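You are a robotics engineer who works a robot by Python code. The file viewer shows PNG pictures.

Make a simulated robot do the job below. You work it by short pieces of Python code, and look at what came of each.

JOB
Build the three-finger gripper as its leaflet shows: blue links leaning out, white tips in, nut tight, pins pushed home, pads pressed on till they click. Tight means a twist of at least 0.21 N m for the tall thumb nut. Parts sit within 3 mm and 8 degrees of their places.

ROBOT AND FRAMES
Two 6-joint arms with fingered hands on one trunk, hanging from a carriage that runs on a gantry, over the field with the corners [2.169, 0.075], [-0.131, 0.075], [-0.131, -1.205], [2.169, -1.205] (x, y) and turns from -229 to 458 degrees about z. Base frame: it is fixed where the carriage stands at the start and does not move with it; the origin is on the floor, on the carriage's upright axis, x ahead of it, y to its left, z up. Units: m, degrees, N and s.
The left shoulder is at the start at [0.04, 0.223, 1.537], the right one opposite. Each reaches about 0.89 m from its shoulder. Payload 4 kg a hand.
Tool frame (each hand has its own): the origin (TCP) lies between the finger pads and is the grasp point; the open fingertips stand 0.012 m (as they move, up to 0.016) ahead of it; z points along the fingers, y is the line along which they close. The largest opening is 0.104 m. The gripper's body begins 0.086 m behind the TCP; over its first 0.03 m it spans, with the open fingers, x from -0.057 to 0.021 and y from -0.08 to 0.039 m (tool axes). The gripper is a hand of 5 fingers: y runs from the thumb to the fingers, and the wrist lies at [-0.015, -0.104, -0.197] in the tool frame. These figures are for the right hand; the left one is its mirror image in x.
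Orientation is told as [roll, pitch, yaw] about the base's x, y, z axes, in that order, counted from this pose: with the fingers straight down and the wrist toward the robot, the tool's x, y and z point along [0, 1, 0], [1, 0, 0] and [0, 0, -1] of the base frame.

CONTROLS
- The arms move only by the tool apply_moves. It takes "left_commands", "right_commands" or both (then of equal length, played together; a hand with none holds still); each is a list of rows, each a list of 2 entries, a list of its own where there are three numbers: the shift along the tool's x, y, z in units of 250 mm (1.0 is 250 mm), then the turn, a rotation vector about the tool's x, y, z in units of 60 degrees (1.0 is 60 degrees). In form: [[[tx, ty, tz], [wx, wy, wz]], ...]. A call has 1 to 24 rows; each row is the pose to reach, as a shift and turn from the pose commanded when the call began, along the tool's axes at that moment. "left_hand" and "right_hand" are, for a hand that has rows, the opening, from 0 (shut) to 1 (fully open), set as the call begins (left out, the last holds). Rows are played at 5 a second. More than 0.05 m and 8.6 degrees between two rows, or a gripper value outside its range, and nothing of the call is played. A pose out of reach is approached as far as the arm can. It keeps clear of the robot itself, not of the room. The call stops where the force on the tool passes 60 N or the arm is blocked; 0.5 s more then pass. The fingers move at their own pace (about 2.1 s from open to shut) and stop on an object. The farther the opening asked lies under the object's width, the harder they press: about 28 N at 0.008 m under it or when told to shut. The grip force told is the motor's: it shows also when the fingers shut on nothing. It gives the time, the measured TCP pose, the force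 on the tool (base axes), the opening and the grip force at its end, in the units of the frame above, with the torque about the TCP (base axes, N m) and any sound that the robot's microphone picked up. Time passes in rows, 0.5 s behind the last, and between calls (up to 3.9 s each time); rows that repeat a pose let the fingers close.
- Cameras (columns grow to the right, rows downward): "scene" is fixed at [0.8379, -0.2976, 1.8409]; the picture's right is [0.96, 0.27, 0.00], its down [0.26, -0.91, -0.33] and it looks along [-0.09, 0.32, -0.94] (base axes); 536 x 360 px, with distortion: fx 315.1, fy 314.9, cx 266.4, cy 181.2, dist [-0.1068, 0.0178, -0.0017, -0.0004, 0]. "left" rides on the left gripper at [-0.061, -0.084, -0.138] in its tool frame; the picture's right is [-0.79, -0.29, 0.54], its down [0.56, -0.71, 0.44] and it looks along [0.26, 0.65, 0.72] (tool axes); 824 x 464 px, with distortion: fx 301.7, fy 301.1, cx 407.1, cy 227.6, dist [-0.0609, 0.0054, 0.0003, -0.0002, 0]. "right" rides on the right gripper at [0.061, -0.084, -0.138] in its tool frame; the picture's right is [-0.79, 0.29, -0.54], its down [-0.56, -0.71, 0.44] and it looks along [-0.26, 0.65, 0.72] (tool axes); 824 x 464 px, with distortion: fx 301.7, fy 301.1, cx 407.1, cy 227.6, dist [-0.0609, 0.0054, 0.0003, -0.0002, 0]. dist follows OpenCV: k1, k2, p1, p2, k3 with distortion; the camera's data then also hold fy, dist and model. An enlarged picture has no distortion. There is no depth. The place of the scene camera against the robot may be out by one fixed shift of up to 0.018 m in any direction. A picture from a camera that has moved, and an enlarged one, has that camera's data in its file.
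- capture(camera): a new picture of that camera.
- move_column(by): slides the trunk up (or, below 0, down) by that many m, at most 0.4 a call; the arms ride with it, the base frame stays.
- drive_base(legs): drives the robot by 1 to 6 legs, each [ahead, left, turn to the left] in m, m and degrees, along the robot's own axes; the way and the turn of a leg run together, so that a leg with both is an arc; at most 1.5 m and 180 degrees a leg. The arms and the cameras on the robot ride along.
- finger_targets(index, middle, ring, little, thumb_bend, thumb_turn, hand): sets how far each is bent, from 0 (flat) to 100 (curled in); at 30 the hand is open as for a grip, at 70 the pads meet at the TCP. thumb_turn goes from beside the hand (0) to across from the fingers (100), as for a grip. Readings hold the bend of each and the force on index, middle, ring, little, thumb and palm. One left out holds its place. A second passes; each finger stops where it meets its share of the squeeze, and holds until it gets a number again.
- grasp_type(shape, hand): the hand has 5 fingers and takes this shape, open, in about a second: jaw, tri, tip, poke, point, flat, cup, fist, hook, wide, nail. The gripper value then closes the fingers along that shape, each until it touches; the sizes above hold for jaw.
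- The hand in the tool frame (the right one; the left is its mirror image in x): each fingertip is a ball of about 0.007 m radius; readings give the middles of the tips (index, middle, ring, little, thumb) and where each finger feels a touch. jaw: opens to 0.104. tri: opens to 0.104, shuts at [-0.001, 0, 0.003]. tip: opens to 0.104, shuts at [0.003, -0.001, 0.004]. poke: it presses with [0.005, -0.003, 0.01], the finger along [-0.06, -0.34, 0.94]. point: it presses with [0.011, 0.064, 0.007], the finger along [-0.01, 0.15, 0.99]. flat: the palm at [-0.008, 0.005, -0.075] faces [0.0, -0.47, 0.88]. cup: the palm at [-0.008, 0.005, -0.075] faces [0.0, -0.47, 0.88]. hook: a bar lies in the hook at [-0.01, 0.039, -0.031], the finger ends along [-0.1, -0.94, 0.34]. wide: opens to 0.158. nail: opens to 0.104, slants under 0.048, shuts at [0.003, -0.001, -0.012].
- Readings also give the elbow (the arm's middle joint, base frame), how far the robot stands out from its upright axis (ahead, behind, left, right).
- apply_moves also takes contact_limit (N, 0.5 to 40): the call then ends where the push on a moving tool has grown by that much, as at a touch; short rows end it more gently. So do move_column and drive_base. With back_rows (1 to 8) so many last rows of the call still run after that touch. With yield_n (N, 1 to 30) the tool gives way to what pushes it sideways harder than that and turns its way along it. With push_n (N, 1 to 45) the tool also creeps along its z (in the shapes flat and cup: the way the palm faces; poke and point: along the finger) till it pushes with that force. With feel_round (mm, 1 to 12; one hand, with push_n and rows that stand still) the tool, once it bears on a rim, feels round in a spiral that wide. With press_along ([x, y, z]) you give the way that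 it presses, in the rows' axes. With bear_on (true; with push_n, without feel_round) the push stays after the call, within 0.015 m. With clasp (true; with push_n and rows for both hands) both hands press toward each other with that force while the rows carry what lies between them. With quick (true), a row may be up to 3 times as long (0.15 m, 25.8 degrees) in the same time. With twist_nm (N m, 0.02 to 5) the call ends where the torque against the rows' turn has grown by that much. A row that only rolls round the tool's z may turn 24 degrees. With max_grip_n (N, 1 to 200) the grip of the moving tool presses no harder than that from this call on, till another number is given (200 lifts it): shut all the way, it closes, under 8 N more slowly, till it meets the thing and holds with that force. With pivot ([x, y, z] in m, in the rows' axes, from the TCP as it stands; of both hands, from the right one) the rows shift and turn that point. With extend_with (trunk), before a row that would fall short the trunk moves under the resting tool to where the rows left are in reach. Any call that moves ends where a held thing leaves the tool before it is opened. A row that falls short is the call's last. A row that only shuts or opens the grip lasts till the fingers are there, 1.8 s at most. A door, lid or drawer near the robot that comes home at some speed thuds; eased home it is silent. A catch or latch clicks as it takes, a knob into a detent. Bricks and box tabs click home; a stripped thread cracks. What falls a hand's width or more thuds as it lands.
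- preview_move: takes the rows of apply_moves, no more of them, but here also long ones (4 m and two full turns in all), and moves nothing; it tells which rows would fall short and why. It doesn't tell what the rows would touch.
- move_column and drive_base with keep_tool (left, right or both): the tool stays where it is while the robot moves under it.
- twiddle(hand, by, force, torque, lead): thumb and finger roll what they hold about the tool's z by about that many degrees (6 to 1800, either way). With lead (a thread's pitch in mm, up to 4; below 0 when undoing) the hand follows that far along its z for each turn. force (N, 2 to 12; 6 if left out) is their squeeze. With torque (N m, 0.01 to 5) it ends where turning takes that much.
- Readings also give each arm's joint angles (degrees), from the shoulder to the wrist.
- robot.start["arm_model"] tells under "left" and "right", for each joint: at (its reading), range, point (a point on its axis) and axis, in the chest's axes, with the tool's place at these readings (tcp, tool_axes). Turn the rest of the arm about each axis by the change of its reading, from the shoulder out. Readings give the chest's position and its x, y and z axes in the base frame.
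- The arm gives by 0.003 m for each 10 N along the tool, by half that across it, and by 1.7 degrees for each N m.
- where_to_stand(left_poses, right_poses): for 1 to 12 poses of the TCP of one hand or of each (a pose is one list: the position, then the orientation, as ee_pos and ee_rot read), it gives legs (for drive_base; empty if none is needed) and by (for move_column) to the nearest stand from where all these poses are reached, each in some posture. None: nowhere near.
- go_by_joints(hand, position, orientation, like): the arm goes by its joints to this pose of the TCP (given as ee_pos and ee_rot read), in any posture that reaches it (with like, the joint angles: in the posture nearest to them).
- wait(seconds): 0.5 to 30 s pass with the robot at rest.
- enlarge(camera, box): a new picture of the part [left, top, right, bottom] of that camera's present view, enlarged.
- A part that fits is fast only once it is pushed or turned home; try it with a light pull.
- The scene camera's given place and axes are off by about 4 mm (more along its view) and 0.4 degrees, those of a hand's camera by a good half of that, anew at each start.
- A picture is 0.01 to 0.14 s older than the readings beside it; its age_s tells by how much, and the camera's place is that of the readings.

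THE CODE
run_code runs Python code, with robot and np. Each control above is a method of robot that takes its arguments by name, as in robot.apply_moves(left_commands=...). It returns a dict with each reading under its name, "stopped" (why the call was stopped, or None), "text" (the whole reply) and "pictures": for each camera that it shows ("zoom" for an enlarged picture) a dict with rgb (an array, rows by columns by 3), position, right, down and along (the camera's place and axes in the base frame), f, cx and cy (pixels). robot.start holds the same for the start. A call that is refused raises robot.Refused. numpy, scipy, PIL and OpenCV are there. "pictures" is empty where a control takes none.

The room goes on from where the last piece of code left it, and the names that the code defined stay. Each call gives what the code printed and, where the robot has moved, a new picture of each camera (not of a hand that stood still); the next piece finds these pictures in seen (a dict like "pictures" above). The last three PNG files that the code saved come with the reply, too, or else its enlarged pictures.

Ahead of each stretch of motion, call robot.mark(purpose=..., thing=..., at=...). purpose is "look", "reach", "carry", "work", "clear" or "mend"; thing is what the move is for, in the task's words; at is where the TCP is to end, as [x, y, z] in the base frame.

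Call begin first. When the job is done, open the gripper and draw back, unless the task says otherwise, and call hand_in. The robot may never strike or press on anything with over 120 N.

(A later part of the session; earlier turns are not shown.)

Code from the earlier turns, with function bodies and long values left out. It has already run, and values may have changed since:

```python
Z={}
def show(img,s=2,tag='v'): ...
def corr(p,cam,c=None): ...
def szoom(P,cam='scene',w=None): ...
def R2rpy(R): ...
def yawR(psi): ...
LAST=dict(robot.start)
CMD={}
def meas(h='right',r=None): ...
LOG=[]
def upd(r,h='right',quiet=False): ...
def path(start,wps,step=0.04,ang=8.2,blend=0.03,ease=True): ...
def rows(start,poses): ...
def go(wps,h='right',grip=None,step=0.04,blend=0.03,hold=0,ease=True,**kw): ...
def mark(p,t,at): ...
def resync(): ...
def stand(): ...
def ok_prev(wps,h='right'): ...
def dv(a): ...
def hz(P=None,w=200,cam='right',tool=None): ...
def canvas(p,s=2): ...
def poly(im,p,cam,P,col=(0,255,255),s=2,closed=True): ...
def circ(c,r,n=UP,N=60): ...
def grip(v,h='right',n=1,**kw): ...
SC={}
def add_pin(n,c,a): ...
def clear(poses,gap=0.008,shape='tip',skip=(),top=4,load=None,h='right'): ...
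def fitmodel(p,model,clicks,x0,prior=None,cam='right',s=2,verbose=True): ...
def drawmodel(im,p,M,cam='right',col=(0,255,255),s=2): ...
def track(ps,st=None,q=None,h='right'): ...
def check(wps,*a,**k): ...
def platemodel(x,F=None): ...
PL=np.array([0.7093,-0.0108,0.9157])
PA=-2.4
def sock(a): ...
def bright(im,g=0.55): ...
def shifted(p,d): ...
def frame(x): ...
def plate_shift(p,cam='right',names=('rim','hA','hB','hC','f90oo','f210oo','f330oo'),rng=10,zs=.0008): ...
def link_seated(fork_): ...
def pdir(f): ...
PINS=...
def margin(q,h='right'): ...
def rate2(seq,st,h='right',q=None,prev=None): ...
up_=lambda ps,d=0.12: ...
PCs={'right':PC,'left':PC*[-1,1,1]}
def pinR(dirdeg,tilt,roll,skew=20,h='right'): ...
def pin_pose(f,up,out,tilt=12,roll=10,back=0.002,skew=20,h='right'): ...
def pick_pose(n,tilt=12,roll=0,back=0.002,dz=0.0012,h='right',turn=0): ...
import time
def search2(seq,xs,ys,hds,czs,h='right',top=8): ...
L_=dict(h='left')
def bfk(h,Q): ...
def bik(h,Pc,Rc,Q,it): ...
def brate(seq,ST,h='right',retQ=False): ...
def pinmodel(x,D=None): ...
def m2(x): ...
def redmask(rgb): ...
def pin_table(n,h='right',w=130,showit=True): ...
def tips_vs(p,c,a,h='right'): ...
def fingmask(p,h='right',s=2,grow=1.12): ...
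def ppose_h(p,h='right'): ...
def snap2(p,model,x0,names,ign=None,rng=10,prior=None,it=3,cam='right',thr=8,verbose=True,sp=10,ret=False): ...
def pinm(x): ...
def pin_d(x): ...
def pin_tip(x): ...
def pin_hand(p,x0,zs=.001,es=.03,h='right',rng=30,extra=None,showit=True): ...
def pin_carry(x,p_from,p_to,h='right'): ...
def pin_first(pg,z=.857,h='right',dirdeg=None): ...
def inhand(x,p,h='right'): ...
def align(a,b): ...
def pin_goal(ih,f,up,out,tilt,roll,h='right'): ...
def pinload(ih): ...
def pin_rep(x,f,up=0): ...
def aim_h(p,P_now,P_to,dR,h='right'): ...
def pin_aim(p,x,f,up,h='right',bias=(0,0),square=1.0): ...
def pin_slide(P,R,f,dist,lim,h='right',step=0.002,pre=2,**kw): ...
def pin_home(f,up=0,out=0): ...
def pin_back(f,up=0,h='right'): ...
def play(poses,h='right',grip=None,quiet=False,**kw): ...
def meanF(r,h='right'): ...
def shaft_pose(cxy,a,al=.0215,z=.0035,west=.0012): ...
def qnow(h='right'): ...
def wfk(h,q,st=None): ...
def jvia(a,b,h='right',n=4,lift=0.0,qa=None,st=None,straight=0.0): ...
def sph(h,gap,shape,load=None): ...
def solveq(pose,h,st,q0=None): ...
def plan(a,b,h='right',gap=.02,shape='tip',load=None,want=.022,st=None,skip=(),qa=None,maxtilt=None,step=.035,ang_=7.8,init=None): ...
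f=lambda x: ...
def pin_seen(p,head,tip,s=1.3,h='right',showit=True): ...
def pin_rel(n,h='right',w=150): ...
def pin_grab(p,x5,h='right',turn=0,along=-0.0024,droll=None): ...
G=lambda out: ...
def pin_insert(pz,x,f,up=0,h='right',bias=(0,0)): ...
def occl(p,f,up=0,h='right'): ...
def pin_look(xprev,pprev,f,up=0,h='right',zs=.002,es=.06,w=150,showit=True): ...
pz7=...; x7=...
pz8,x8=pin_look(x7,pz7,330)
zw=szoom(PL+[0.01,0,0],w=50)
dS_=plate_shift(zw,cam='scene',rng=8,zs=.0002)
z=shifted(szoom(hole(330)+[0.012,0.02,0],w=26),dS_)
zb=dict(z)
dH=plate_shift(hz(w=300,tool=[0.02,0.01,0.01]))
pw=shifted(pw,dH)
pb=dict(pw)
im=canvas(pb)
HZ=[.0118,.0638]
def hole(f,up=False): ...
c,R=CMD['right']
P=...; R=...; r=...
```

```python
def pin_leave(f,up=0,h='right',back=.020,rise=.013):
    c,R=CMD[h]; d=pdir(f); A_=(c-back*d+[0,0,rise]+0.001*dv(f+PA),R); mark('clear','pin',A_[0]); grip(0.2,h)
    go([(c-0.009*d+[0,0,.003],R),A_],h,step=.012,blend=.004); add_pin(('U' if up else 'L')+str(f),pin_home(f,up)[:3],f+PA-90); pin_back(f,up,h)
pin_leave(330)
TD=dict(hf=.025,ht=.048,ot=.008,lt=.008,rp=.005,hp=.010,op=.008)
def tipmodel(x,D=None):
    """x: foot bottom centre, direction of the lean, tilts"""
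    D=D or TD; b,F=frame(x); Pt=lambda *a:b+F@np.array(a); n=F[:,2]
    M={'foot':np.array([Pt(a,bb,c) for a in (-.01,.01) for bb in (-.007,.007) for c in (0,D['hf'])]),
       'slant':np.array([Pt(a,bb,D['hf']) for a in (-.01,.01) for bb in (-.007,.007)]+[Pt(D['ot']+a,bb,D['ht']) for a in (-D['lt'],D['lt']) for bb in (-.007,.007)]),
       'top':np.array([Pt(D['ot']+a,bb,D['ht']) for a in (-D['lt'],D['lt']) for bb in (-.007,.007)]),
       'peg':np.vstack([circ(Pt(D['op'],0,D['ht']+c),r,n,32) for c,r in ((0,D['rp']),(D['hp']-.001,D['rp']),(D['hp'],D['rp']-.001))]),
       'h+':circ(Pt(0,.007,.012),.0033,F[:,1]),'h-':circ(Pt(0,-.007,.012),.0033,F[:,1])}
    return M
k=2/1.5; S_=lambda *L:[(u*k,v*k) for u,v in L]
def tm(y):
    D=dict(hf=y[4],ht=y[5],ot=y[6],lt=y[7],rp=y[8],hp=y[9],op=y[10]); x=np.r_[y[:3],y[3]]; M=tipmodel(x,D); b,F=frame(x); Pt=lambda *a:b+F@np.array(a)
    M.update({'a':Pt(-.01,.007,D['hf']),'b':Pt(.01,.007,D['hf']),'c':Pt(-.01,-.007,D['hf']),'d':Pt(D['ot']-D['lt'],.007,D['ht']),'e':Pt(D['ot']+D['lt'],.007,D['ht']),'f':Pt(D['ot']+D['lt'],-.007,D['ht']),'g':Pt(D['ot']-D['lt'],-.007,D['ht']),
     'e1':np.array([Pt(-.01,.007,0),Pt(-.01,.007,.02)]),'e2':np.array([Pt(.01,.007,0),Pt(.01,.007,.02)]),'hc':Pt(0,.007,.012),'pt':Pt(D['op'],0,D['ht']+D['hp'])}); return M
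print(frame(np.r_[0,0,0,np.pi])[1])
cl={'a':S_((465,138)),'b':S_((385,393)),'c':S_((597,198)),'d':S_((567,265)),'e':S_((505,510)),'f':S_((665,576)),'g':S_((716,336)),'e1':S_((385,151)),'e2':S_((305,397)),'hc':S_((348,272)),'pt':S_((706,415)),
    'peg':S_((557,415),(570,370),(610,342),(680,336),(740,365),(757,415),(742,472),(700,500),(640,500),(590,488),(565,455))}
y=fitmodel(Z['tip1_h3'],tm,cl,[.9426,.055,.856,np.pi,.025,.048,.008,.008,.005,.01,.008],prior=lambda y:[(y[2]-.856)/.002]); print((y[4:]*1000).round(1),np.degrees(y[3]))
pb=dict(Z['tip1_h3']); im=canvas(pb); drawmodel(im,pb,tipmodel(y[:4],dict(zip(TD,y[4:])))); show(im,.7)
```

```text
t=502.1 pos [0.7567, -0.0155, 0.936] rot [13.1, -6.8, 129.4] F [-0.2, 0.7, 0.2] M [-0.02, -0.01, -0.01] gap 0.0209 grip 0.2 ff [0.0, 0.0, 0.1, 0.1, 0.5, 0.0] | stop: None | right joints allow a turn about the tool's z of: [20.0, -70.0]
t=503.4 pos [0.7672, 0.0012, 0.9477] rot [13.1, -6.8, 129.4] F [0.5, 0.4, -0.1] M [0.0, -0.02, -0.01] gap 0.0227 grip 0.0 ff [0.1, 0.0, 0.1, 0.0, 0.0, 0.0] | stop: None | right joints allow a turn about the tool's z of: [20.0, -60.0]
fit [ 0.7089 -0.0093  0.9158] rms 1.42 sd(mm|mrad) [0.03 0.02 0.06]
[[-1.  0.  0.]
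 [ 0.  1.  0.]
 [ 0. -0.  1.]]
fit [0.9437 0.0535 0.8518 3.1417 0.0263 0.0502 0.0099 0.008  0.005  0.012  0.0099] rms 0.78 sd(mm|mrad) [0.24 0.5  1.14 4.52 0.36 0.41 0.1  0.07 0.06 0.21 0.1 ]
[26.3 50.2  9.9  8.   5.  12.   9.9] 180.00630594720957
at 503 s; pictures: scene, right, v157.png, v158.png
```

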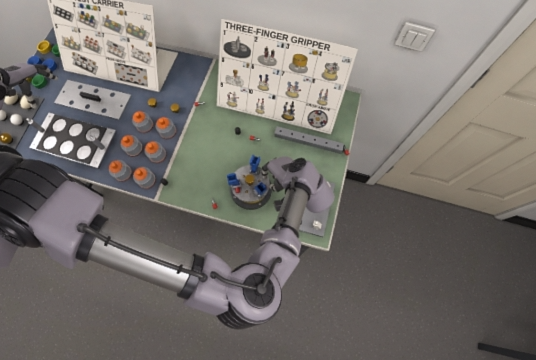

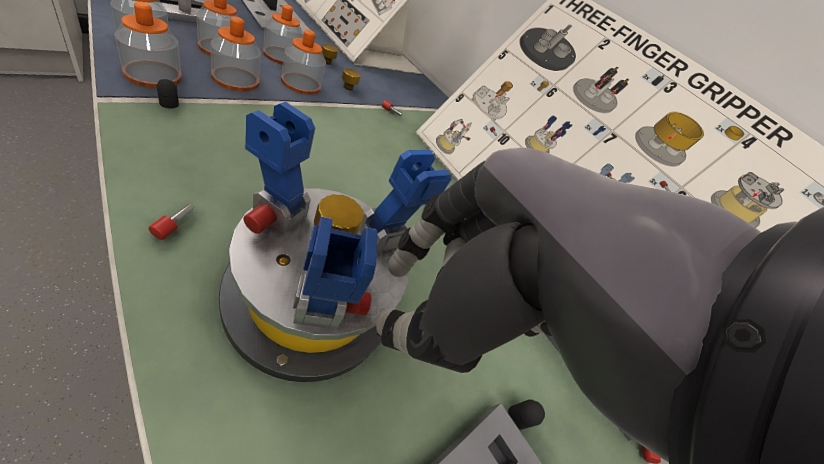

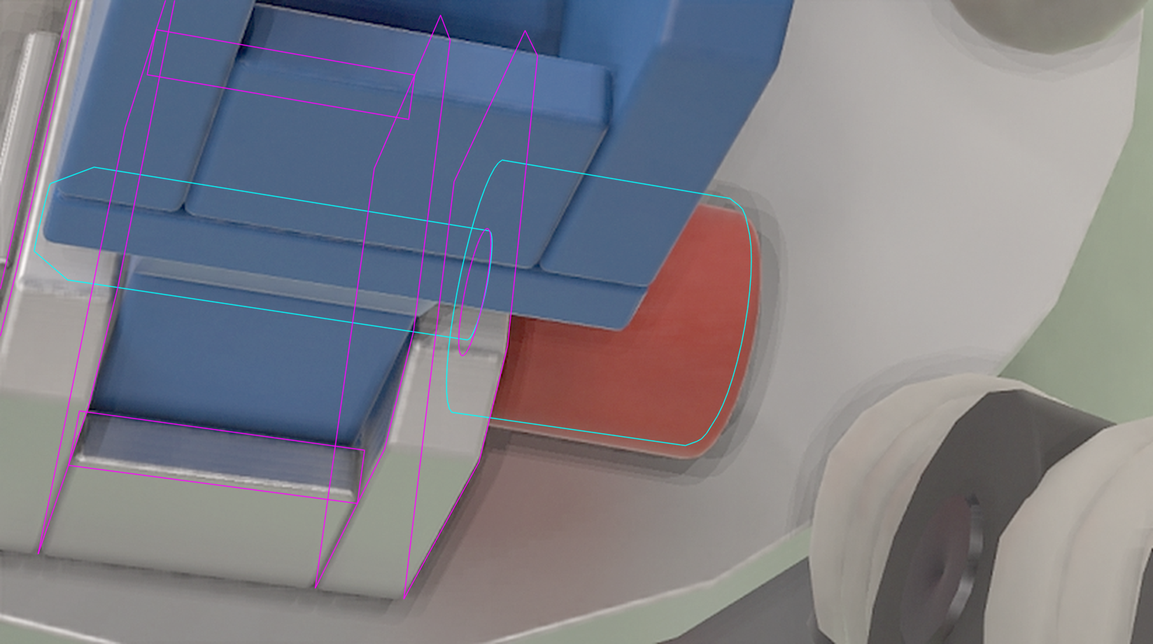

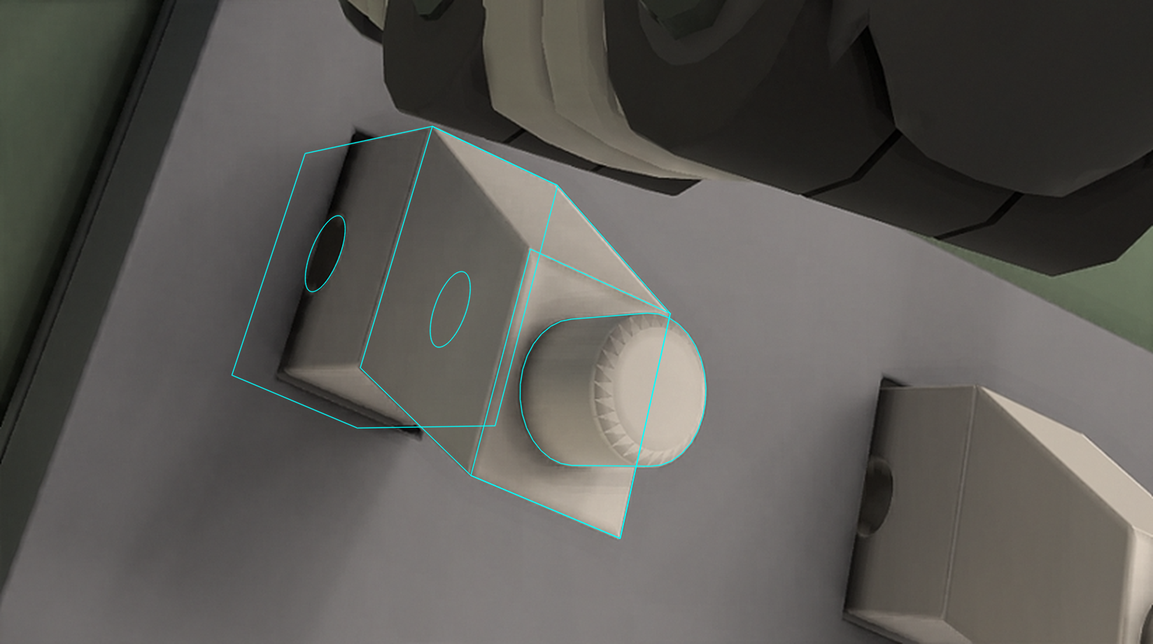

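```python
TD=dict(hf=.025,ht=.049,ot=.010,lt=.008,rp=.005,hp=.012,op=.010); HZ[0]=.012
TIPS={1:(0.9446,0.055),2:(0.9446,-0.0101),3:(0.9446,-0.075)}; TZ=0.854
def usock(f): return sock(f)+.008*dv(f+PA)+[0,0,.052]
def tip_pose(b,lean,side,h='right',hz_=.040,skew=17):
    """side=+1: fingers on the tip's clockwise flat (north in the rack)"""
    c=np.array(b,float)+[0,0,hz_]+.0063*dv(lean); psi=lean-90*side+(-skew if h=='right' else skew); R=yawR(psi); return c-R@PCs[h],R
GA=np.array([(x_,y_,hd,cz) for x_ in np.arange(0.1,1.3,0.075) for y_ in np.arange(-0.775,-0.1,0.075) for hd in range(-15,166,10) for cz in (1.42,1.50) if np.hypot(x_-.84,y_+.3)>=.3]); print(len(GA))
t0=time.time(); FS={}
for h in ('right','left'):
    for side in (1,-1):
        pk=tip_pose(np.r_[TIPS[2],TZ],180,side,h); FS[h,side,'pick']=brate([up_(pk,.06),pk],GA,h)
        for f in (90,210,330):
            pl=tip_pose(usock(f),f+PA+180,side,h); FS[h,side,f]=brate([up_(pl,.035),pl],GA,h)
            m=np.minimum(FS[h,side,'pick'],FS[h,side,f]); j=np.argsort(-m)[:2]; print(h,side,f,(FS[h,side,'pick']>8).sum(),(FS[h,side,f]>8).sum(),'both',(m>8).sum(),[(int(m[i]),*GA[i].round(3).tolist()) for i in j if m[i]>0])
print(time.time()-t0)
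```

```text
4256
right 1 90 439 319 both 235 [(36, 0.775, -0.7, 135.0, 1.5), (35, 0.775, -0.625, 135.0, 1.5)]
right 1 210 439 1 both 0 []
right 1 330 439 346 both 131 [(23, 0.25, -0.325, 75.0, 1.5), (22, 0.7, -0.775, 135.0, 1.5)]
right -1 90 58 76 both 0 [(0, 0.25, -0.1, 85.0, 1.5)]
right -1 210 58 390 both 18 [(19, 1.075, -0.625, 165.0, 1.5), (18, 0.775, -0.625, 145.0, 1.5)]
right -1 330 58 122 both 37 [(27, 1.15, -0.55, 165.0, 1.5), (27, 1.15, -0.475, 165.0, 1.5)]
left 1 90 317 46 both 25 [(19, 1.225, -0.625, 55.0, 1.5), (17, 1.225, -0.55, 75.0, 1.5)]
left 1 210 317 220 both 5 [(12, 0.85, -0.7, 45.0, 1.5), (11, 1.0, -0.625, 55.0, 1.5)]
left 1 330 317 420 both 53 [(21, 1.225, -0.7, 75.0, 1.42), (19, 1.15, -0.775, 65.0, 1.42)]
left -1 90 131 367 both 4 [(12, 0.325, -0.25, -15.0, 1.5), (11, 0.4, -0.325, -5.0, 1.5)]
left -1 210 131 256 both 0 [(1, 0.625, -0.55, 15.0, 1.5)]
left -1 330 131 41 both 13 [(20, 0.325, -0.25, -15.0, 1.42), (18, 0.4, -0.325, -5.0, 1.42)]
50.77096652984619
at 503 s; pictures: none, as the robot has not moved
```

```python
J={}
J['d90L']=('left',[up_(pick_pose('d',9,-3,**L_)),pick_pose('d',9,-3,**L_),up_(pick_pose('d',9,0,**L_),.09),pin_pose(90,0,0.03,9,6,**L_),pin_pose(90,0,0,9,6,**L_)])
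J['e90U']=('left',[up_(pick_pose('e',9,-3,**L_)),pick_pose('e',9,-3,**L_),up_(pick_pose('e',9,0,**L_),.15),pin_pose(90,1,0.03,9,6,**L_),pin_pose(90,1,0,9,6,**L_)])
for t in (1,2,3):
    for side in (1,-1): pk=tip_pose(np.r_[TIPS[t],TZ],180,side); J[f'T{t}{side:+d}']=('right',[up_(pk,.06),pk])
for f,side in ((90,1),(330,1),(210,-1),(330,-1)): pl=tip_pose(usock(f),f+PA+180,side); J[f'P{f}{side:+d}']=('right',[up_(pl,.035),pl])
J['c']=('right',[up_(pick_pose('c',9,3),.06),pick_pose('c',9,3)]); J['f']=('right',[up_(pick_pose('f',9,3,turn=10),.06),pick_pose('f',9,3,turn=10)])
for f in (90,210,330): J[f'U{f}']=('right',[pin_pose(f,1,.03,9,6),pin_pose(f,1,0,9,6)])
HD=np.arange(15,186,10)
for x_,y_,cz in ((0.55,-0.55,1.47),(0.62,-0.62,1.45),(0.70,-0.63,1.47),(0.78,-0.65,1.47)):
    ST=np.array([(x_,y_,hd,cz) for hd in HD]); print(x_,y_,cz,' '*4,' '.join(f'{h_:3d}' for h_ in HD))
    for k,(h,s_) in J.items():
        r=brate(s_,ST,h); print(f'{k:>18}',' '.join(f'{int(v):3d}' if v>0 else '  .' for v in r))
```

```text
0.55 -0.55 1.47       15  25  35  45  55  65  75  85  95 105 115 125 135 145 155 165 175 185
              d90L  14  28  15   4   .   .   .   .   .   .   .   .   .   .   .   .   .   .
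              e90U   .   .  17   4   .   .   .   .   .   .   .   .   .   .   .   .   .   .
              T1+1   .   .   .   .   .   .   .  10  20  32  27   8   .   .   .   .   .   .
              T1-1   .   .   .   .   .   .   .   .   .   .   .   .   .   .   .   .   .   .
              T2+1   .   .   .   .   .   .   1  11  22  33  21   .   .   .   .   .   .   .
              T2-1   .   .   .   .   .   .   .   .   .   .   .   6   5   .   .   .   .   .
              T3+1   .   .   .   .   .   .   3  13  25  32  13   .   .   .   .   .   .   .
              T3-1   .   .   .   .   .   .   .   .   .   .   1   7   .   .   .   .   .   .
             P90+1   .   .   .   .   .   .   .   .  10  25  32   .   .   .   .   .   .   .
            P330+1   .   .   .   .   .   .   .   .   .   .  11   9   7   .   .   .   .   .
            P210-1   .   .   .   .   .   .   .   .   .   0  15  14   .   .   .   .   .   .
            P330-1   .   .   .   .   .   .   .   .   .   .   6   3   .   .   .   .   .   .
                 c   .   .   .   .   .   .   .   .   .   .   .   .   1   9  12   9   .   .
                 f   .   .   .   .   .   .   .   .   .   .   .   .   .   .   .   .   .   .
               U90   .   .   .   .   .   .   .   .   .   .   .   .   .  11   .   .   .   .
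              U210   .   .   .   .   .   .   .   .   .   .   .   3   3   .   .   .   .   .
              U330   .   .   .   .   .   .   .   6  20  36  23   .   .   .   .   .   .   .
0.62 -0.62 1.45       15  25  35  45  55  65  75  85  95 105 115 125 135 145 155 165 175 185
              d90L   .  20  26   7   .   .   .   .   .   .   .   .   .   .   .   .   .   .
              e90U   .   .   .   .   .   .   .   .   .   .   .   .   .   .   .   .   .   .
              T1+1   .   .   .   .   .   .   .   .  12  23  35  21   .   .   .   .   .   .
              T1-1   .   .   .   .   .   .   .   .   .   .   .   .   .   .   .   .   .   .
              T2+1   .   .   .   .   .   .   .   3  13  25  36  13   .   .   .   .   .   .
              T2-1   .   .   .   .   .   .   .   .   .   .   .   .   .   1   .   .   .   .
              T3+1   .   .   .   .   .   .   .   3  14  26  32   .   .   .   .   .   .   .
              T3-1   .   .   .   .   .   .   .   .   .   .   .   5   0   .   .   .   .   .
             P90+1   .   .   .   .   .   .   .   .   3  15  29  27   .   .   .   .   .   .
            P330+1   .   .   .   .   .   .   .   .   .   .   4   8   3   .   .   .   .   .
            P210-1   .   .   .   .   .   .   .   .   .   .   6  22  18   .   .   .   .   .
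            P330-1   .   .   .   .   .   .   .   .   .   .   .  11   .   .   .   .   .   .
                 c   .   .   .   .   .   .   .   .   .   .   .   .   2   9   4   6   .   .
                 f   .   .   .   .   .   .   .   .   .   .   .   .   .   .   .   .   .   .
               U90   .   .   .   .   .   .   .   .   .   .   .   .   .   .   9   .   .   .
              U210   .   .   .   .   .   .   .   .   .   .   .   1   1   .   .   .   .   .
              U330   .   .   .   .   .   .   .   .   9  23  39  18   .   .   .   .   .   .
0.7 -0.63 1.47       15  25  35  45  55  65  75  85  95 105 115 125 135 145 155 165 175 185
              d90L   .  10  21   2   .   .   .   .   .   .   .   .   .   .   .   .   .   .
              e90U   .   .   .   .   .   .   .   .   .   .   .   .   .   .   .   .   .   .
              T1+1   .   .   .   .   .   .   .   .   5  14  25  37  20   .   .   .   .   .
              T1-1   .   .   .   .   .   .   .   .   .   .   .   .   .   .   .   .   .   .
              T2+1   .   .   .   .   .   .   .   .   4  14  25  35  15   .   .   .   .   .
              T2-1   .   .   .   .   .   .   .   .   .   .   .   .   .   9   0   .   .   .
              T3+1   .   .   .   .   .   .   .   .   3  13  24  35   9   .   .   .   .   .
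              T3-1   .   .   .   .   .   .   .   .   .   .   .   0  14   .   .   .   .   .
             P90+1   .   .   .   .   .   .   .   .   .   6  18  33  21   .   .   .   .   .
            P330+1   .   .   .   .   .   .   .   .   .   .   .   6   5   1   .   .   .   .
            P210-1   .   .   .   .   .   .   .   .   .   .   .   7  22  22   .   .   .   .
            P330-1   .   .   .   .   .   .   .   .   .   1   .   5  21   .   .   .   .   .
                 c   .   .   .   .   .   .   .   .   .   .   .   .   .   5   6   4   .   .
                 f   .   .   .   .   .   .   .   .   .   .   .   .   .   .   .   .   .   .
               U90   .   .   .   .   .   .   .   .   .   .   .   .   .   .   3  11   2   3
              U210   .   .   .   .   .   .   .   .   .   .   .   .   4   .   .   .   .   .
              U330   .   .   .   .   .   .   .   .   .  10  24  37  16   .   .   .   .   .
0.78 -0.65 1.47       15  25  35  45  55  65  75  85  95 105 115 125 135 145 155 165 175 185
              d90L   .   0  13   .   .   .   .   .   .   .   .   .   .   .   .   .   .   .
              e90U   .   .   .   .   .   .   .   .   .   .   .   .   .   .   .   .   .   .
              T1+1   .   .   .   .   .   .   .   .   .   7  17  28  33  15   .   .   .   .
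              T1-1   .   .   .   .   .   .   .   .   .   .   .   .   .   .   .   .   .   .
              T2+1   .   .   .   .   .   .   .   .   .   5  15  26  33  12   .   .   .   .
              T2-1   .   .   .   .   .   .   .   .   .   .   .   .   .  15   3   .   .   .
              T3+1   .   .   .   .   .   .   .   .   .   3  13  24  33   8   .   .   .   .
              T3-1   .   .   .   .   .   .   .   .   .   .   .   .   9   7   .   .   .   .
             P90+1   .   .   .   .   .   .   .   .   .   .   9  22  38  14   .   .   .   .
            P330+1   .   .   .   .   .   .   .   .   .   .   .   .   9   1   .   .   .   .
            P210-1   .   .   .   .   .   .   .   .   .   .   .   .  12  27  23   .   .   .
            P330-1   .   .   .   .   .   .   .   .   .   .   4   4  13  13   .   .   .   .
                 c   .   .   .   .   .   .   .   .   .   .   .   .   .   2   8   3   3   .
                 f   .   .   .   .   .   .   .   .   .   .   .   .   .   .   .   .   .   .
               U90   .   .   .   .   .   .   .   .   .   .   .   .   .   .   .   .   .   .
              U210   .   .   .   .   .   .   .   .   .   .   .   .   .   0   .   .   0   .
              U330   .   .   .   .   .   .   .   .   .   1  12  26  34  11   .   .   .   .
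at 503 s; pictures: none, as the robot has not moved
```

```python
PINS['d']=((0.6593,0.1656),0.9)
for t in (10,12,14,16):
    print(t,clear([pick_pose('d',t,-2.5,back=.003,dz=.002,**L_)],0.026,'tip',skip=('table','pd'),top=2,h='left'),'|',[clear([pin_pose(90,0,0,t,r,back=.0024,**L_)],0.010,'tip',top=3,h='left') for r in (5,9)])
def drive_leg(to):
    x_,y_,hd,_=stand(); dth=(to[2]-hd); D=np.array([to[0]-x_,to[1]-y_]); th=np.radians(dth)
    c_,s_=np.cos(np.radians(hd)),np.sin(np.radians(hd)); Dl=np.array([c_*D[0]+s_*D[1],-s_*D[0]+c_*D[1]])
    if abs(th)>1e-3: Dl=np.linalg.solve(np.array([[np.sin(th),-(1-np.cos(th))],[1-np.cos(th),np.sin(th)]])/th,Dl)
    return [float(Dl[0]),float(Dl[1]),float(dth)]
print(drive_leg((0.55,-0.55,28)))
print([l for l in LOG if 'robot x' in l][-1][-330:])
pk=pick_pose('d',12,-2.5,back=.003,dz=.002,**L_); print(robot.where_to_stand(left_poses=[[*map(float,pk[0]),*map(float,R2rpy(pk[1]))]]).get('text'))
```

```text
10 pad1:6(curled@0), k90:26(wrist@0) | ['plate:1(thumb@0), nutf:4(thumb@0), k90:7(thumb@0)', 'plate:1(thumb@0), k90:4(thumb@0), nutf:6(thumb@0)']
12 pad1:5(curled@0), k90:29(cam@0) | ['plate:1(thumb@0), nutf:5(thumb@0), k90:7(thumb@0)', 'plate:1(thumb@0), k90:5(thumb@0), nutf:7(thumb@0)']
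14 pad1:3(curled@0), k90:29(cam@0) | ['plate:2(thumb@0), nutf:6(thumb@0), k90:7(thumb@0)', 'plate:2(thumb@0), k90:7(thumb@0), nutf:7(thumb@0)']
16 pad1:2(curled@0), k90:30(cam@0) | ['plate:2(thumb@0), nutf:7(thumb@0), k90:7(thumb@0)', 'plate:2(index@0), k90:7(thumb@0), nutf:8(thumb@0)']
[-0.05152779939397056, -0.3746903488427563, -59.400000000000006]
9, -0.32, 1.2944]
right joints allow a turn about the tool's z of: [20.0, -60.0]
trunk travel left (down, up): [-0.596, 0.204]
robot x, y, heading: [0.2736, -0.317, 87.4]
stands out: [0.455, 0.094, 0.372, 0.672]
chest position: [0.2693, -0.3149, 1.4227]
chest axes: [[0.0423, 0.9991, 0.0], [-0.9991, 0.0423, 0.0], [0.0, 0.0, 1.0]]
legs: [[0.0, 0.0, -60.0]]
by: -0.1
at 503 s; pictures: scene
```

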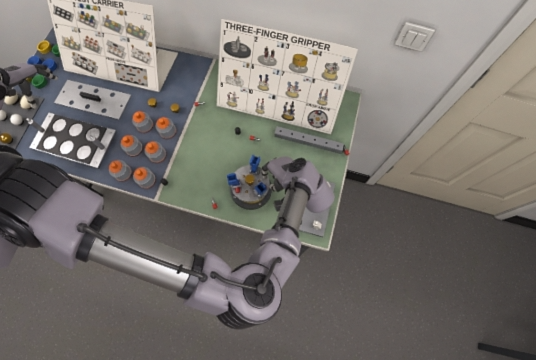

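```python
c,R=CMD['right']; w=[(c+[0.02,0.012,.03],R),(c+[0.045,0.015,.065],R)]
check(w,gap=.022,blend=.02); mark('clear','pin',w[-1][0]); go(w,step=.03,blend=.02)
pkd=pick_pose('d',12,-2.5,back=.003,dz=.002,**L_)
mark('reach','pin',pkd[0])
upd(robot.move_column(by=0.05))
L1=np.array(drive_leg((0.55,-0.55,28)))*0.45; s0=stand()
upd(robot.drive_base(legs=[L1.tolist()])); print(stand(),'left to go',drive_leg((0.55,-0.55,28)),'expected',L1/0.45*0.55)
rest=np.array(drive_leg((0.55,-0.55,28)))
if np.abs(rest[:2]-(L1/0.45*0.55)[:2]).max()<0.015: upd(robot.drive_base(legs=[rest.tolist()]))
resync(); print(stand(),meas()[0],meas('left')[0],R2rpy(meas('left')[1]))
```

```text
ik ok min|j5| 52 maxstep 6 end [-22  80  86 132 -54 -69]
4 rows; L330:10(thumb@0), k90:17(index@0), k330:18(thumb@0), plate:18(thumb@0) ; every row is in reach
t=504.6 pos [0.8136, 0.0174, 1.0125] rot [13.1, -6.8, 129.4] F [0.1, 0.0, -0.6] M [0.02, 0.01, -0.06] gap 0.0229 grip 0.0 ff [0.0, 0.0, 0.1, 0.1, 0.0, 0.0] | stop: None | right joints allow a turn about the tool's z of: [10.0, -50.0]
t=505.8 pos [0.8116, 0.0161, 1.0641] rot [13.1, -6.9, 129.5] F [-0.1, -1.1, -0.3] M [0.0, -0.04, -0.02] gap 0.0229 grip 0.0 ff [0.0, 0.0, 0.0, 0.0, 0.0, 0.1] | stop: None | 
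t=507.9 pos [1.0556, -0.3379, 1.0631] rot [13.1, -7.0, 102.1] F [0.0, -0.2, -0.4] M [-0.02, 0.02, 0.02] gap 0.0229 grip 0.1 ff [0.1, 0.0, 0.1, 0.0, 0.1, 0.0] | stop: None | 
(0.4231, -0.383, 60.4, 1.4732) left to go [-0.025792908826833594, -0.21099438922329247, -32.4] expected [ -0.0283  -0.2061 -32.67  ]
t=510.1 pos [1.1063, -0.8556, 1.0631] rot [13.1, -6.9, 69.2] F [0.4, -0.1, -0.3] M [-0.02, -0.04, 0.0] gap 0.0229 grip 0.0 ff [0.1, 0.0, 0.0, 0.0, 0.1, 0.0] | stop: None | 
(0.5496, -0.5492, 27.4, 1.4746) [ 1.1063 -0.8556  1.0631] [ 0.7442 -0.1008  1.06  ] [ 0.   0.  27.5]
at 510 s; pictures: scene, right, left
```

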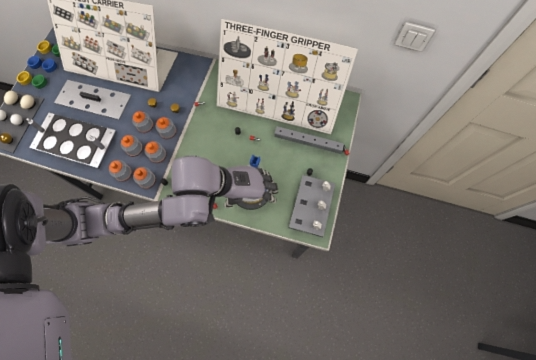

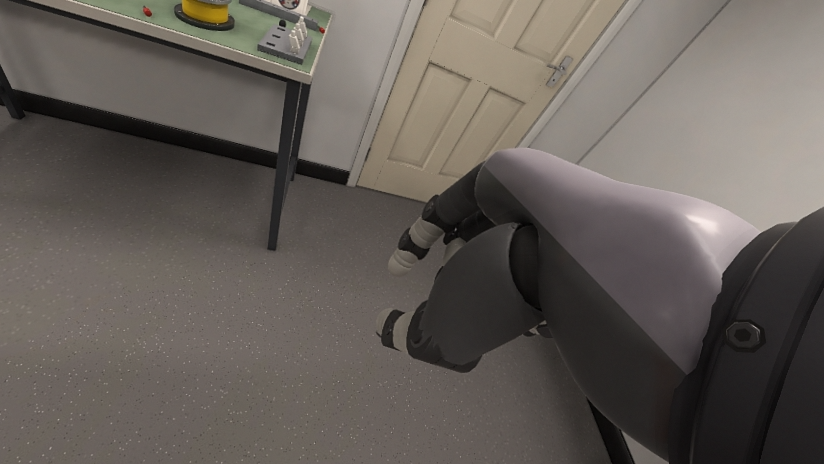

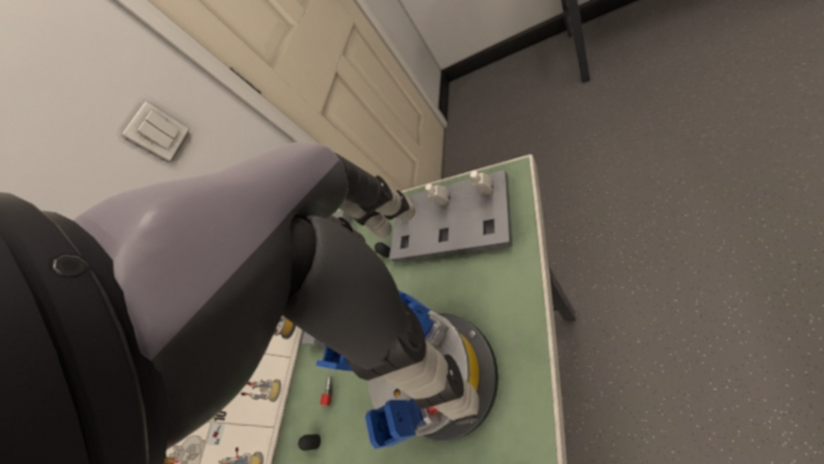

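```python
def chk(w,h='right',gap=.02,shape='tip',skip=(),load=None,blend=.02,must=True,first=0):
    ps=[CMD[h]]+path(CMD[h],w,blend=blend); t=ok_prev(w,h); ld=None if load is None else np.array(load)*([1,1,1,1] if h=='right' else [-1,1,1,1])
    print(track(ps[1:],h=h)[0],'|',len(ps)-1,'rows;',clear(ps[first:],gap,shape,skip,load=ld,h=h),';',t)
    if must and not t.startswith('every'): raise RuntimeError('not in reach')
hv=(pkd[0]+[0,0,.04],pkd[1])
w=plan(CMD['left'],hv,'left',gap=.05); print([(p_.round(3).tolist(),R2rpy(r_).round().tolist()) for p_,r_ in w[::3]])
chk(w,'left',gap=.05)
upd(robot.grasp_type(shape='tip',hand='left'),'left')
go(w,'left',grip=0.25,blend=.02)
p,x5=pin_rel('d','left'); pb=dict(p); pb['rgb']=bright(p['rgb']); im=canvas(pb); drawmodel(im,p,pinmodel(x5),cam='left'); show(im,.7)
```

```text
plan: clear 21 mm, length 0.34, min|j5| 58, z 0.901..1.060
[([0.731, -0.074, 1.059], [3.0, -0.0, 34.0]), ([0.703, -0.008, 1.046], [5.0, -2.0, 52.0]), ([0.685, 0.053, 1.01], [-1.0, -2.0, 68.0]), ([0.662, 0.128, 0.954], [-8.0, 0.0, 92.0])]
ik ok min|j5| 58 maxstep 10 end [ -1  28  72  -8 -58  94] | 12 rows; k90:21(index@5), k210:27(thumb@5), pd:35(thumb@12), pad1:40(index@12) ; every row is in reach
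t=511.0 pos [0.7445, -0.1011, 1.0601] rot [-0.1, 0.0, 27.4] F [0.5, -0.5, 0.6] M [0.03, 0.0, -0.03] gap 0.0991 grip 0.0 ff [0.0, 0.0, 0.0, 0.0, 0.0, 0.0] | stop: None | 
t=513.9 pos [0.6523, 0.1643, 0.9033] rot [-12.3, 1.8, 110.4] F [-0.2, 0.8, 0.7] M [-0.04, 0.07, -0.01] gap 0.0277 grip 0.2 ff [0.1, 0.0, 0.0, 0.0, 0.1, 0.0] | stop: None | left joints allow a turn about the tool's z of: [60.0, -80.0]
sil [0.6595 0.1672 0.0186] 2197
fit [0.6596 0.1671 0.019 ] rms 0.61 sd(mm|mrad) [0.03 0.03 2.02]
pin d [0.6596 0.1671] 1.1
fit [0.6601 0.1663 0.8593 0.0201 0.0014] rms 0.38 sd(mm|mrad) [0.09 0.14 0.41 1.81 1.95]
head [0.6601 0.1663 0.8593] dir 1.2 elev 0.1 in tool [ 0.0004 -0.      0.0457] [-0.92  -0.331  0.208]
index/thumb along,left,up (mm) [[-9.4, 13.8, 34.4], [-21.6, -21.7, 49.8]]
at 514 s; pictures: scene, left, v159.png
```

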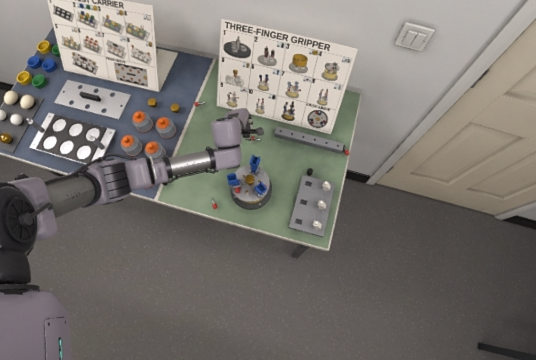

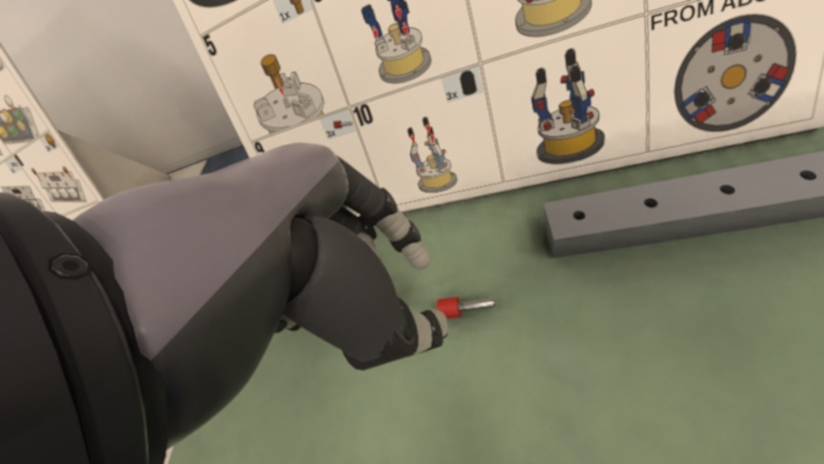

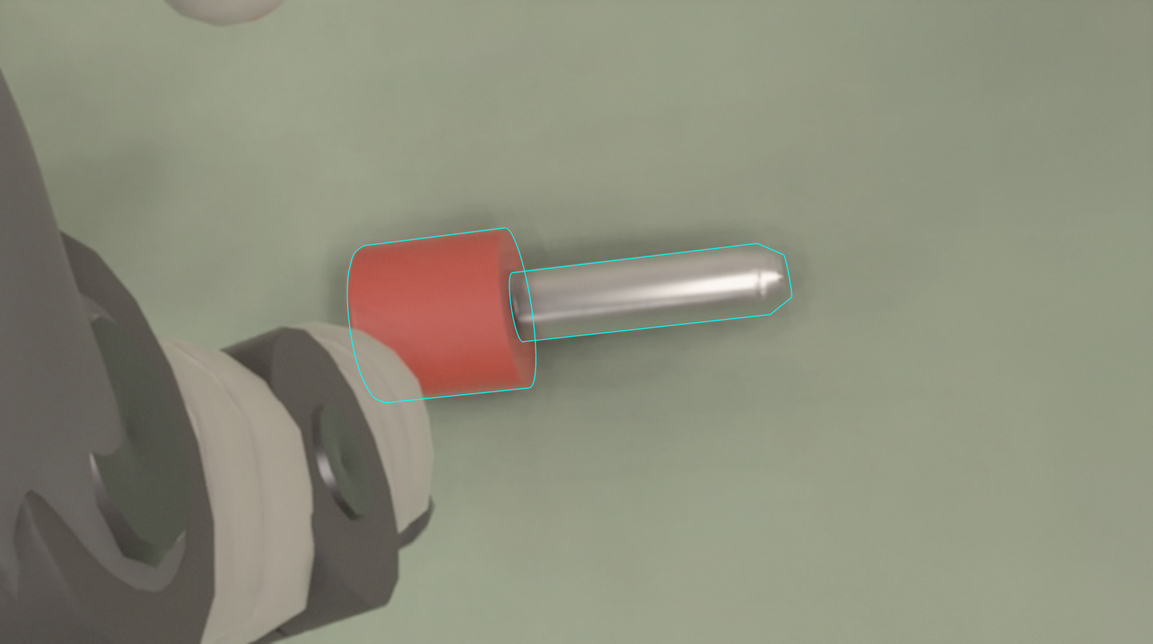

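```python
def tips_vs(p,c,a,h='right'):
    m=ppose_h(p,h); T_=np.array(LAST[h+'_fingertips'])[[0,4]]; Wd=m[0]+T_@m[1].T-np.array(c)
    print('index/thumb along,left,up (mm)',np.round(np.c_[Wd@dv(a),Wd@dv(a+90),Wd[:,2]]*1000,1).tolist())
tips_vs(p,x5[:3],1.1,'left'); print(ppose_h(p,'left')[0],CMD['left'][0],LAST['left_fingertips'])
P=pkd[0]+[0,0.0005,.007]; w=[(P,pkd[1])]; chk(w,'left',gap=.026,skip=('pd',))
go(w,'left',step=.012)
p,x5=pin_rel('d','left'); pb=dict(p); pb['rgb']=bright(p['rgb']); im=canvas(pb); drawmodel(im,p,pinmodel(x5),cam='left')
m=ppose_h(p,'left'); q=corr(p,'left')
for t_,r_ in ((0,.007),(4,.0078)): c_=m[0]+m[1]@np.array(LAST['left_fingertips'][t_]); poly(im,p,'left',circ(c_,r_,c_-q['position'],30))
show(im,.7)
```

```text
index/thumb along,left,up (mm) [[-8.2, 18.2, 41.7], [-1.8, -21.8, 41.7]]
[0.6509 0.1645 0.9041] [0.6521 0.1653 0.9015] [[-0.0069, 0.0185, 0.004], [0.0106, -0.004, -0.0467], [0.0253, -0.0069, -0.0555], [0.042, -0.0093, -0.0611], [0.0005, -0.0214, 0.0037]]
ik ok min|j5| 51 maxstep 10 end [  2  26  63 -11 -51  95] | 1 rows; table:8(thumb@1), pad1:12(curled@1), k90:33(cam@1), k210:44(wrist@1) ; every row is in reach
t=515.2 pos [0.6515, 0.1646, 0.8699] rot [-12.0, 1.9, 110.3] F [0.2, 0.8, -0.1] M [-0.04, 0.02, 0.02] gap 0.0277 grip 0.0 ff [0.0, 0.0, 0.0, 0.0, 0.1, 0.0] | stop: None | left joints allow a turn about the tool's z of: [50.0, -70.0]
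sil [0.6611 0.1649 0.0147] 1180
fit [0.6612 0.1649 0.0187] rms 0.55 sd(mm|mrad) [0.02 0.02 1.6 ]
pin d [0.6612 0.1649] 1.1
fit [0.6616 0.1643 0.8585 0.0188 0.0011] rms 0.3 sd(mm|mrad) [0.08 0.11 0.27 1.55 2.  ]
head [0.6616 0.1643 0.8585] dir 1.1 elev 0.1 in tool [-0.0052 -0.0022  0.014 ] [-0.921 -0.33   0.207]
index/thumb along,left,up (mm) [[-7.4, 19.6, 9.5], [-1.1, -20.5, 9.4]]
at 515 s; pictures: scene, left, v160.png
```

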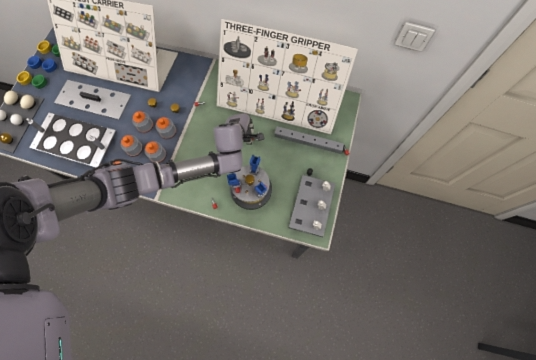

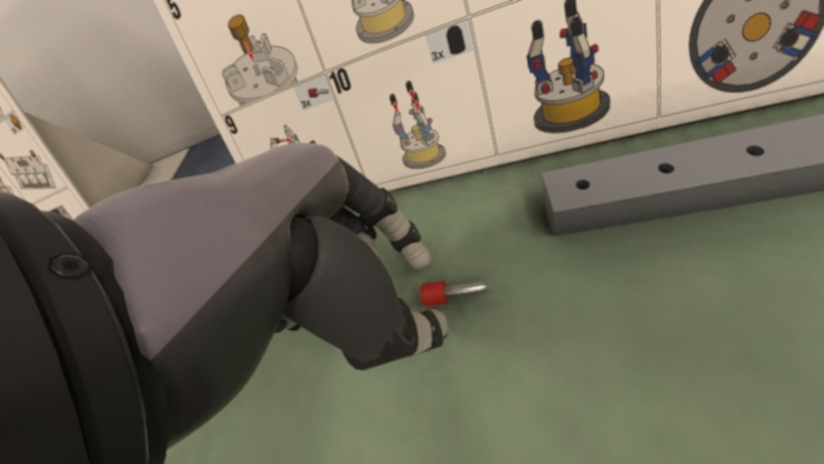

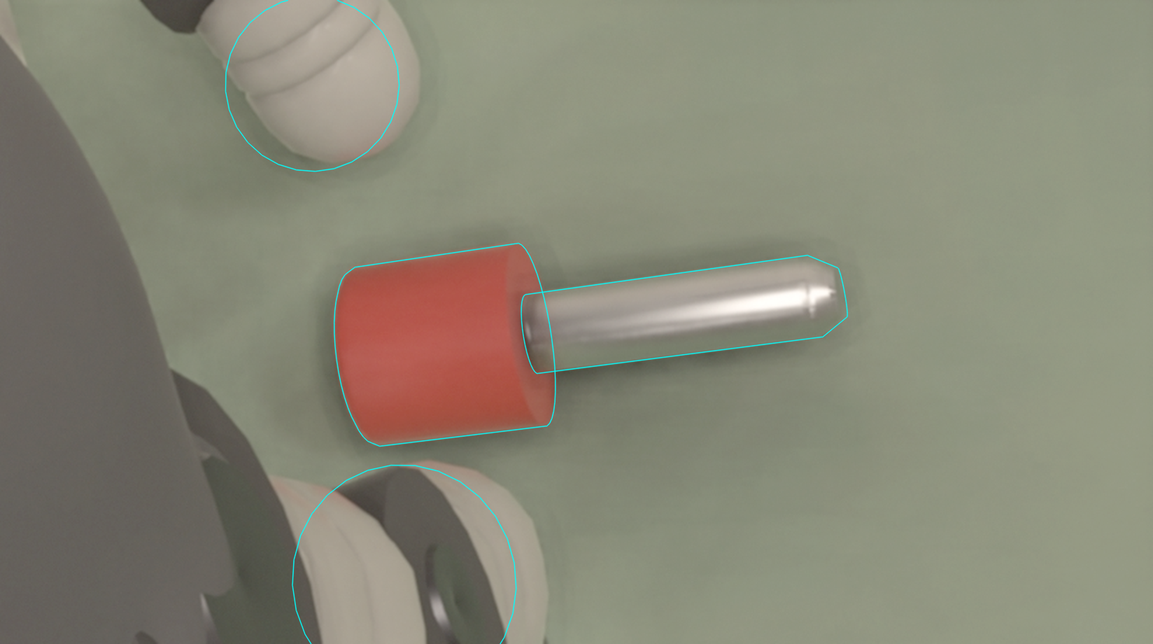

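```python
x5b=x5.copy(); x5b[:3]=[0.6613,0.1648,0.8575]
p2,x2=pin_grab(p,x5b,'left',along=-0.0034); del SC['pd']
```

```text
t=516.3 pos [0.653, 0.1655, 0.8633] rot [-12.2, 1.3, 110.2] F [-0.3, -0.1, 0.5] M [-0.01, -0.02, 0.01] gap 0.0277 grip 0.0 ff [0.0, 0.0, 0.0, 0.0, 0.1, 0.0] | stop: None | left joints allow a turn about the tool's z of: [50.0, -60.0]
t=517.3 pos [0.6532, 0.1657, 0.863] rot [-12.2, 1.5, 110.1] F [1.0, -1.2, 2.7] M [-0.09, -0.04, -0.01] gap 0.0282 grip 0.2 ff [0.1, 0.0, 0.1, 0.0, 3.1, 0.0] | stop: None | left joints allow a turn about the tool's z of: [50.0, -60.0]
[None, None, None, None, [0.0067, -0.023, 0.0107]]
t=519.7 pos [0.6534, 0.166, 0.8632] rot [-12.3, 1.4, 110.4] F [-0.3, -2.0, 3.7] M [-0.05, 0.0, 0.0] gap 0.0087 grip 6.1 ff [5.7, 0.0, 0.0, 0.0, 7.8, 0.0] | stop: None | left joints allow a turn about the tool's z of: [50.0, -60.0]
[[-0.0055, 0.0057, 0.0043], None, None, None, [0.0012, -0.0094, 0.0056]] [[-0.0067, 0.01, 0.0038], [0.0101, -0.0033, -0.0579], [0.0275, -0.0063, -0.064], [0.0432, -0.0071, -0.0704], [0.001, -0.0129, 0.0021]]
sil [ 0.6579  0.1659 -0.005 ] 1898
fit [ 0.6583  0.1655  0.858  -0.0179  0.0107] rms 0.22 sd(mm|mrad) [0.1  0.15 0.34 2.78 5.56]
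head [0.6583 0.1655 0.858 ] dir -1.0 elev 0.6 in tool [-0.0055 -0.003   0.0058] [-0.91  -0.366  0.195]
t=520.8 pos [0.653, 0.167, 0.8752] rot [-12.3, 1.3, 110.4] F [0.1, 0.1, -0.8] M [0.01, 0.02, 0.02] gap 0.0076 grip 2.5 ff [2.9, 0.0, 0.0, 0.0, 2.9, 0.1] | stop: None | left joints allow a turn about the tool's z of: [50.0, -70.0]
[[-0.0051, 0.006, 0.005], None, None, None, [-0.002, -0.0072, 0.0056]] [[-0.0067, 0.0112, 0.0042], [0.0098, -0.0044, -0.0538], [0.0264, -0.0067, -0.0618], [0.0422, -0.0092, -0.0662], [-0.0002, -0.0134, 0.0029]]
fit [0.659  0.1666 0.8698 0.0286 0.0087] rms 0.22 sd(mm|mrad) [0.1  0.15 0.34 2.68 4.97]
head [0.659  0.1666 0.8698] dir 1.6 elev 0.5 in tool [-0.0056 -0.0028  0.0071] [-0.926 -0.321  0.199]
at 521 s; pictures: scene, left, v161.png
```

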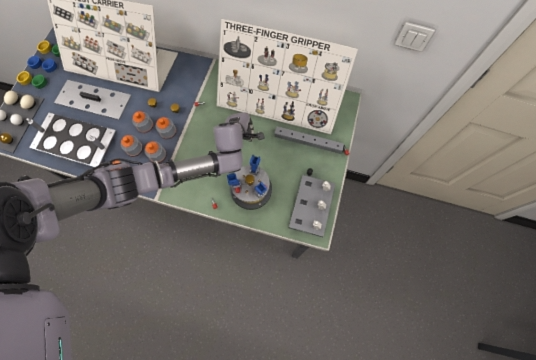

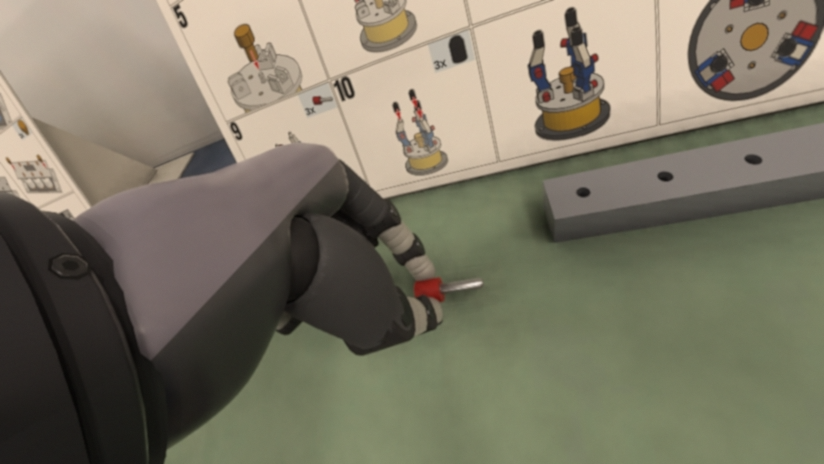

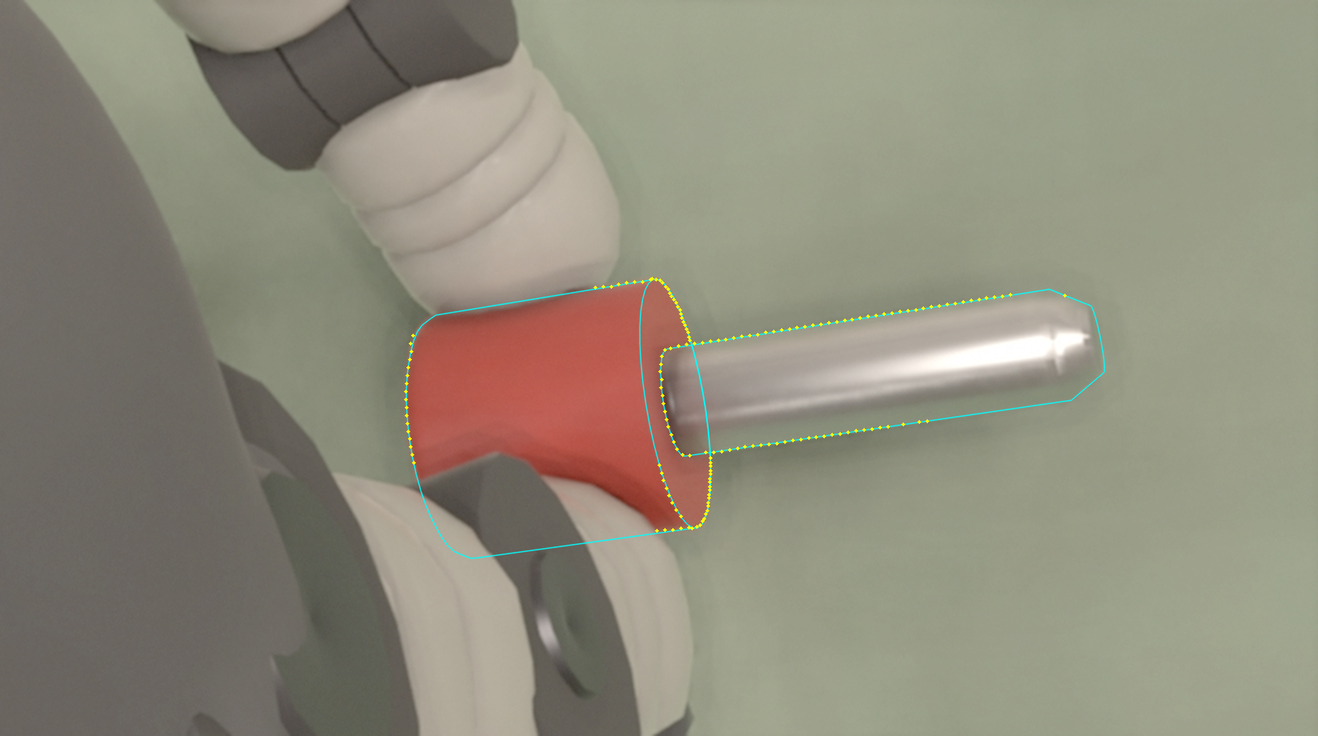

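```python
ih=inhand(x2,p2,'left')
G=lambda out:pin_goal(ih,90,0,out,12,6,'left'); g=G(0.029); g=(g[0]-[0,0,.0005],g[1])
print(clear([G(0)],.0096,'tip',h='left'))
c,R=CMD['left']; w=[(c+[0.0,-0.02,.06],R),(g[0]-0.010*pdir(90)+0.03*dv(87.6)+[0,0,.014],g[1]),(g[0]-0.003*pdir(90)+[0,0,.003],g[1]),g]
chk(w,'left',gap=.0096,load=pinload(ih),skip=('table',)); print(robot.preview_move(left_commands=rows(CMD['left'],[G(o) for o in (.029,.01,-.004)]))['text'][:80])
mark('carry','pin',g[0]); go(w,'left',step=.025,blend=.02,hold=4)
pz,x3=pin_look(x2,p2,90,h='left')
z=szoom(hole(90)+[-0.02,0.0,0],w=40); zb=dict(z); zb['rgb']=bright(z['rgb']); show(zb,1.5)
```

```text
plate:3(thumb@0), nutf:8(thumb@0), k90:8(thumb@0), mA:13(thumb@0)
ik ok min|j5| 57 maxstep 10 end [-14  24 101  -4 -76  92] | 6 rows; plate:3(load@6), k90:10(load@6), ring:14(load@6), k210:15(thumb@6) ; every row is in reach
every row is in reach
left fingertips at the last pose, as now bent (base frame)
t=523.7 pos [0.6537, 0.0341, 0.9319] rot [-8.9, 9.4, 106.6] F [-0.2, 0.1, 1.0] M [-0.03, 0.0, 0.0] gap 0.009 grip 3.0 ff [2.9, 0.0, 0.0, 0.0, 3.0, 0.0] | stop: None | left joints allow a turn about the tool's z of: [80.0, -70.0]
fit [ 0.7095 -0.0107  0.9165] rms 1.43 sd(mm|mrad) [0.02 0.03 0.1 ]
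pts 161 in tool [-0.0055 -0.0029  0.0072] [-0.932 -0.302  0.202] thumb [0.0002, -0.0146, 0.0032]
tip along -21.93 out -0.25 up -2.25 | head along -52.53 out -0.90 up -2.12 | dir err 1.2 elev -0.2 short of home 33.2
at 524 s; pictures: scene, left, v162.png, v163.png
```

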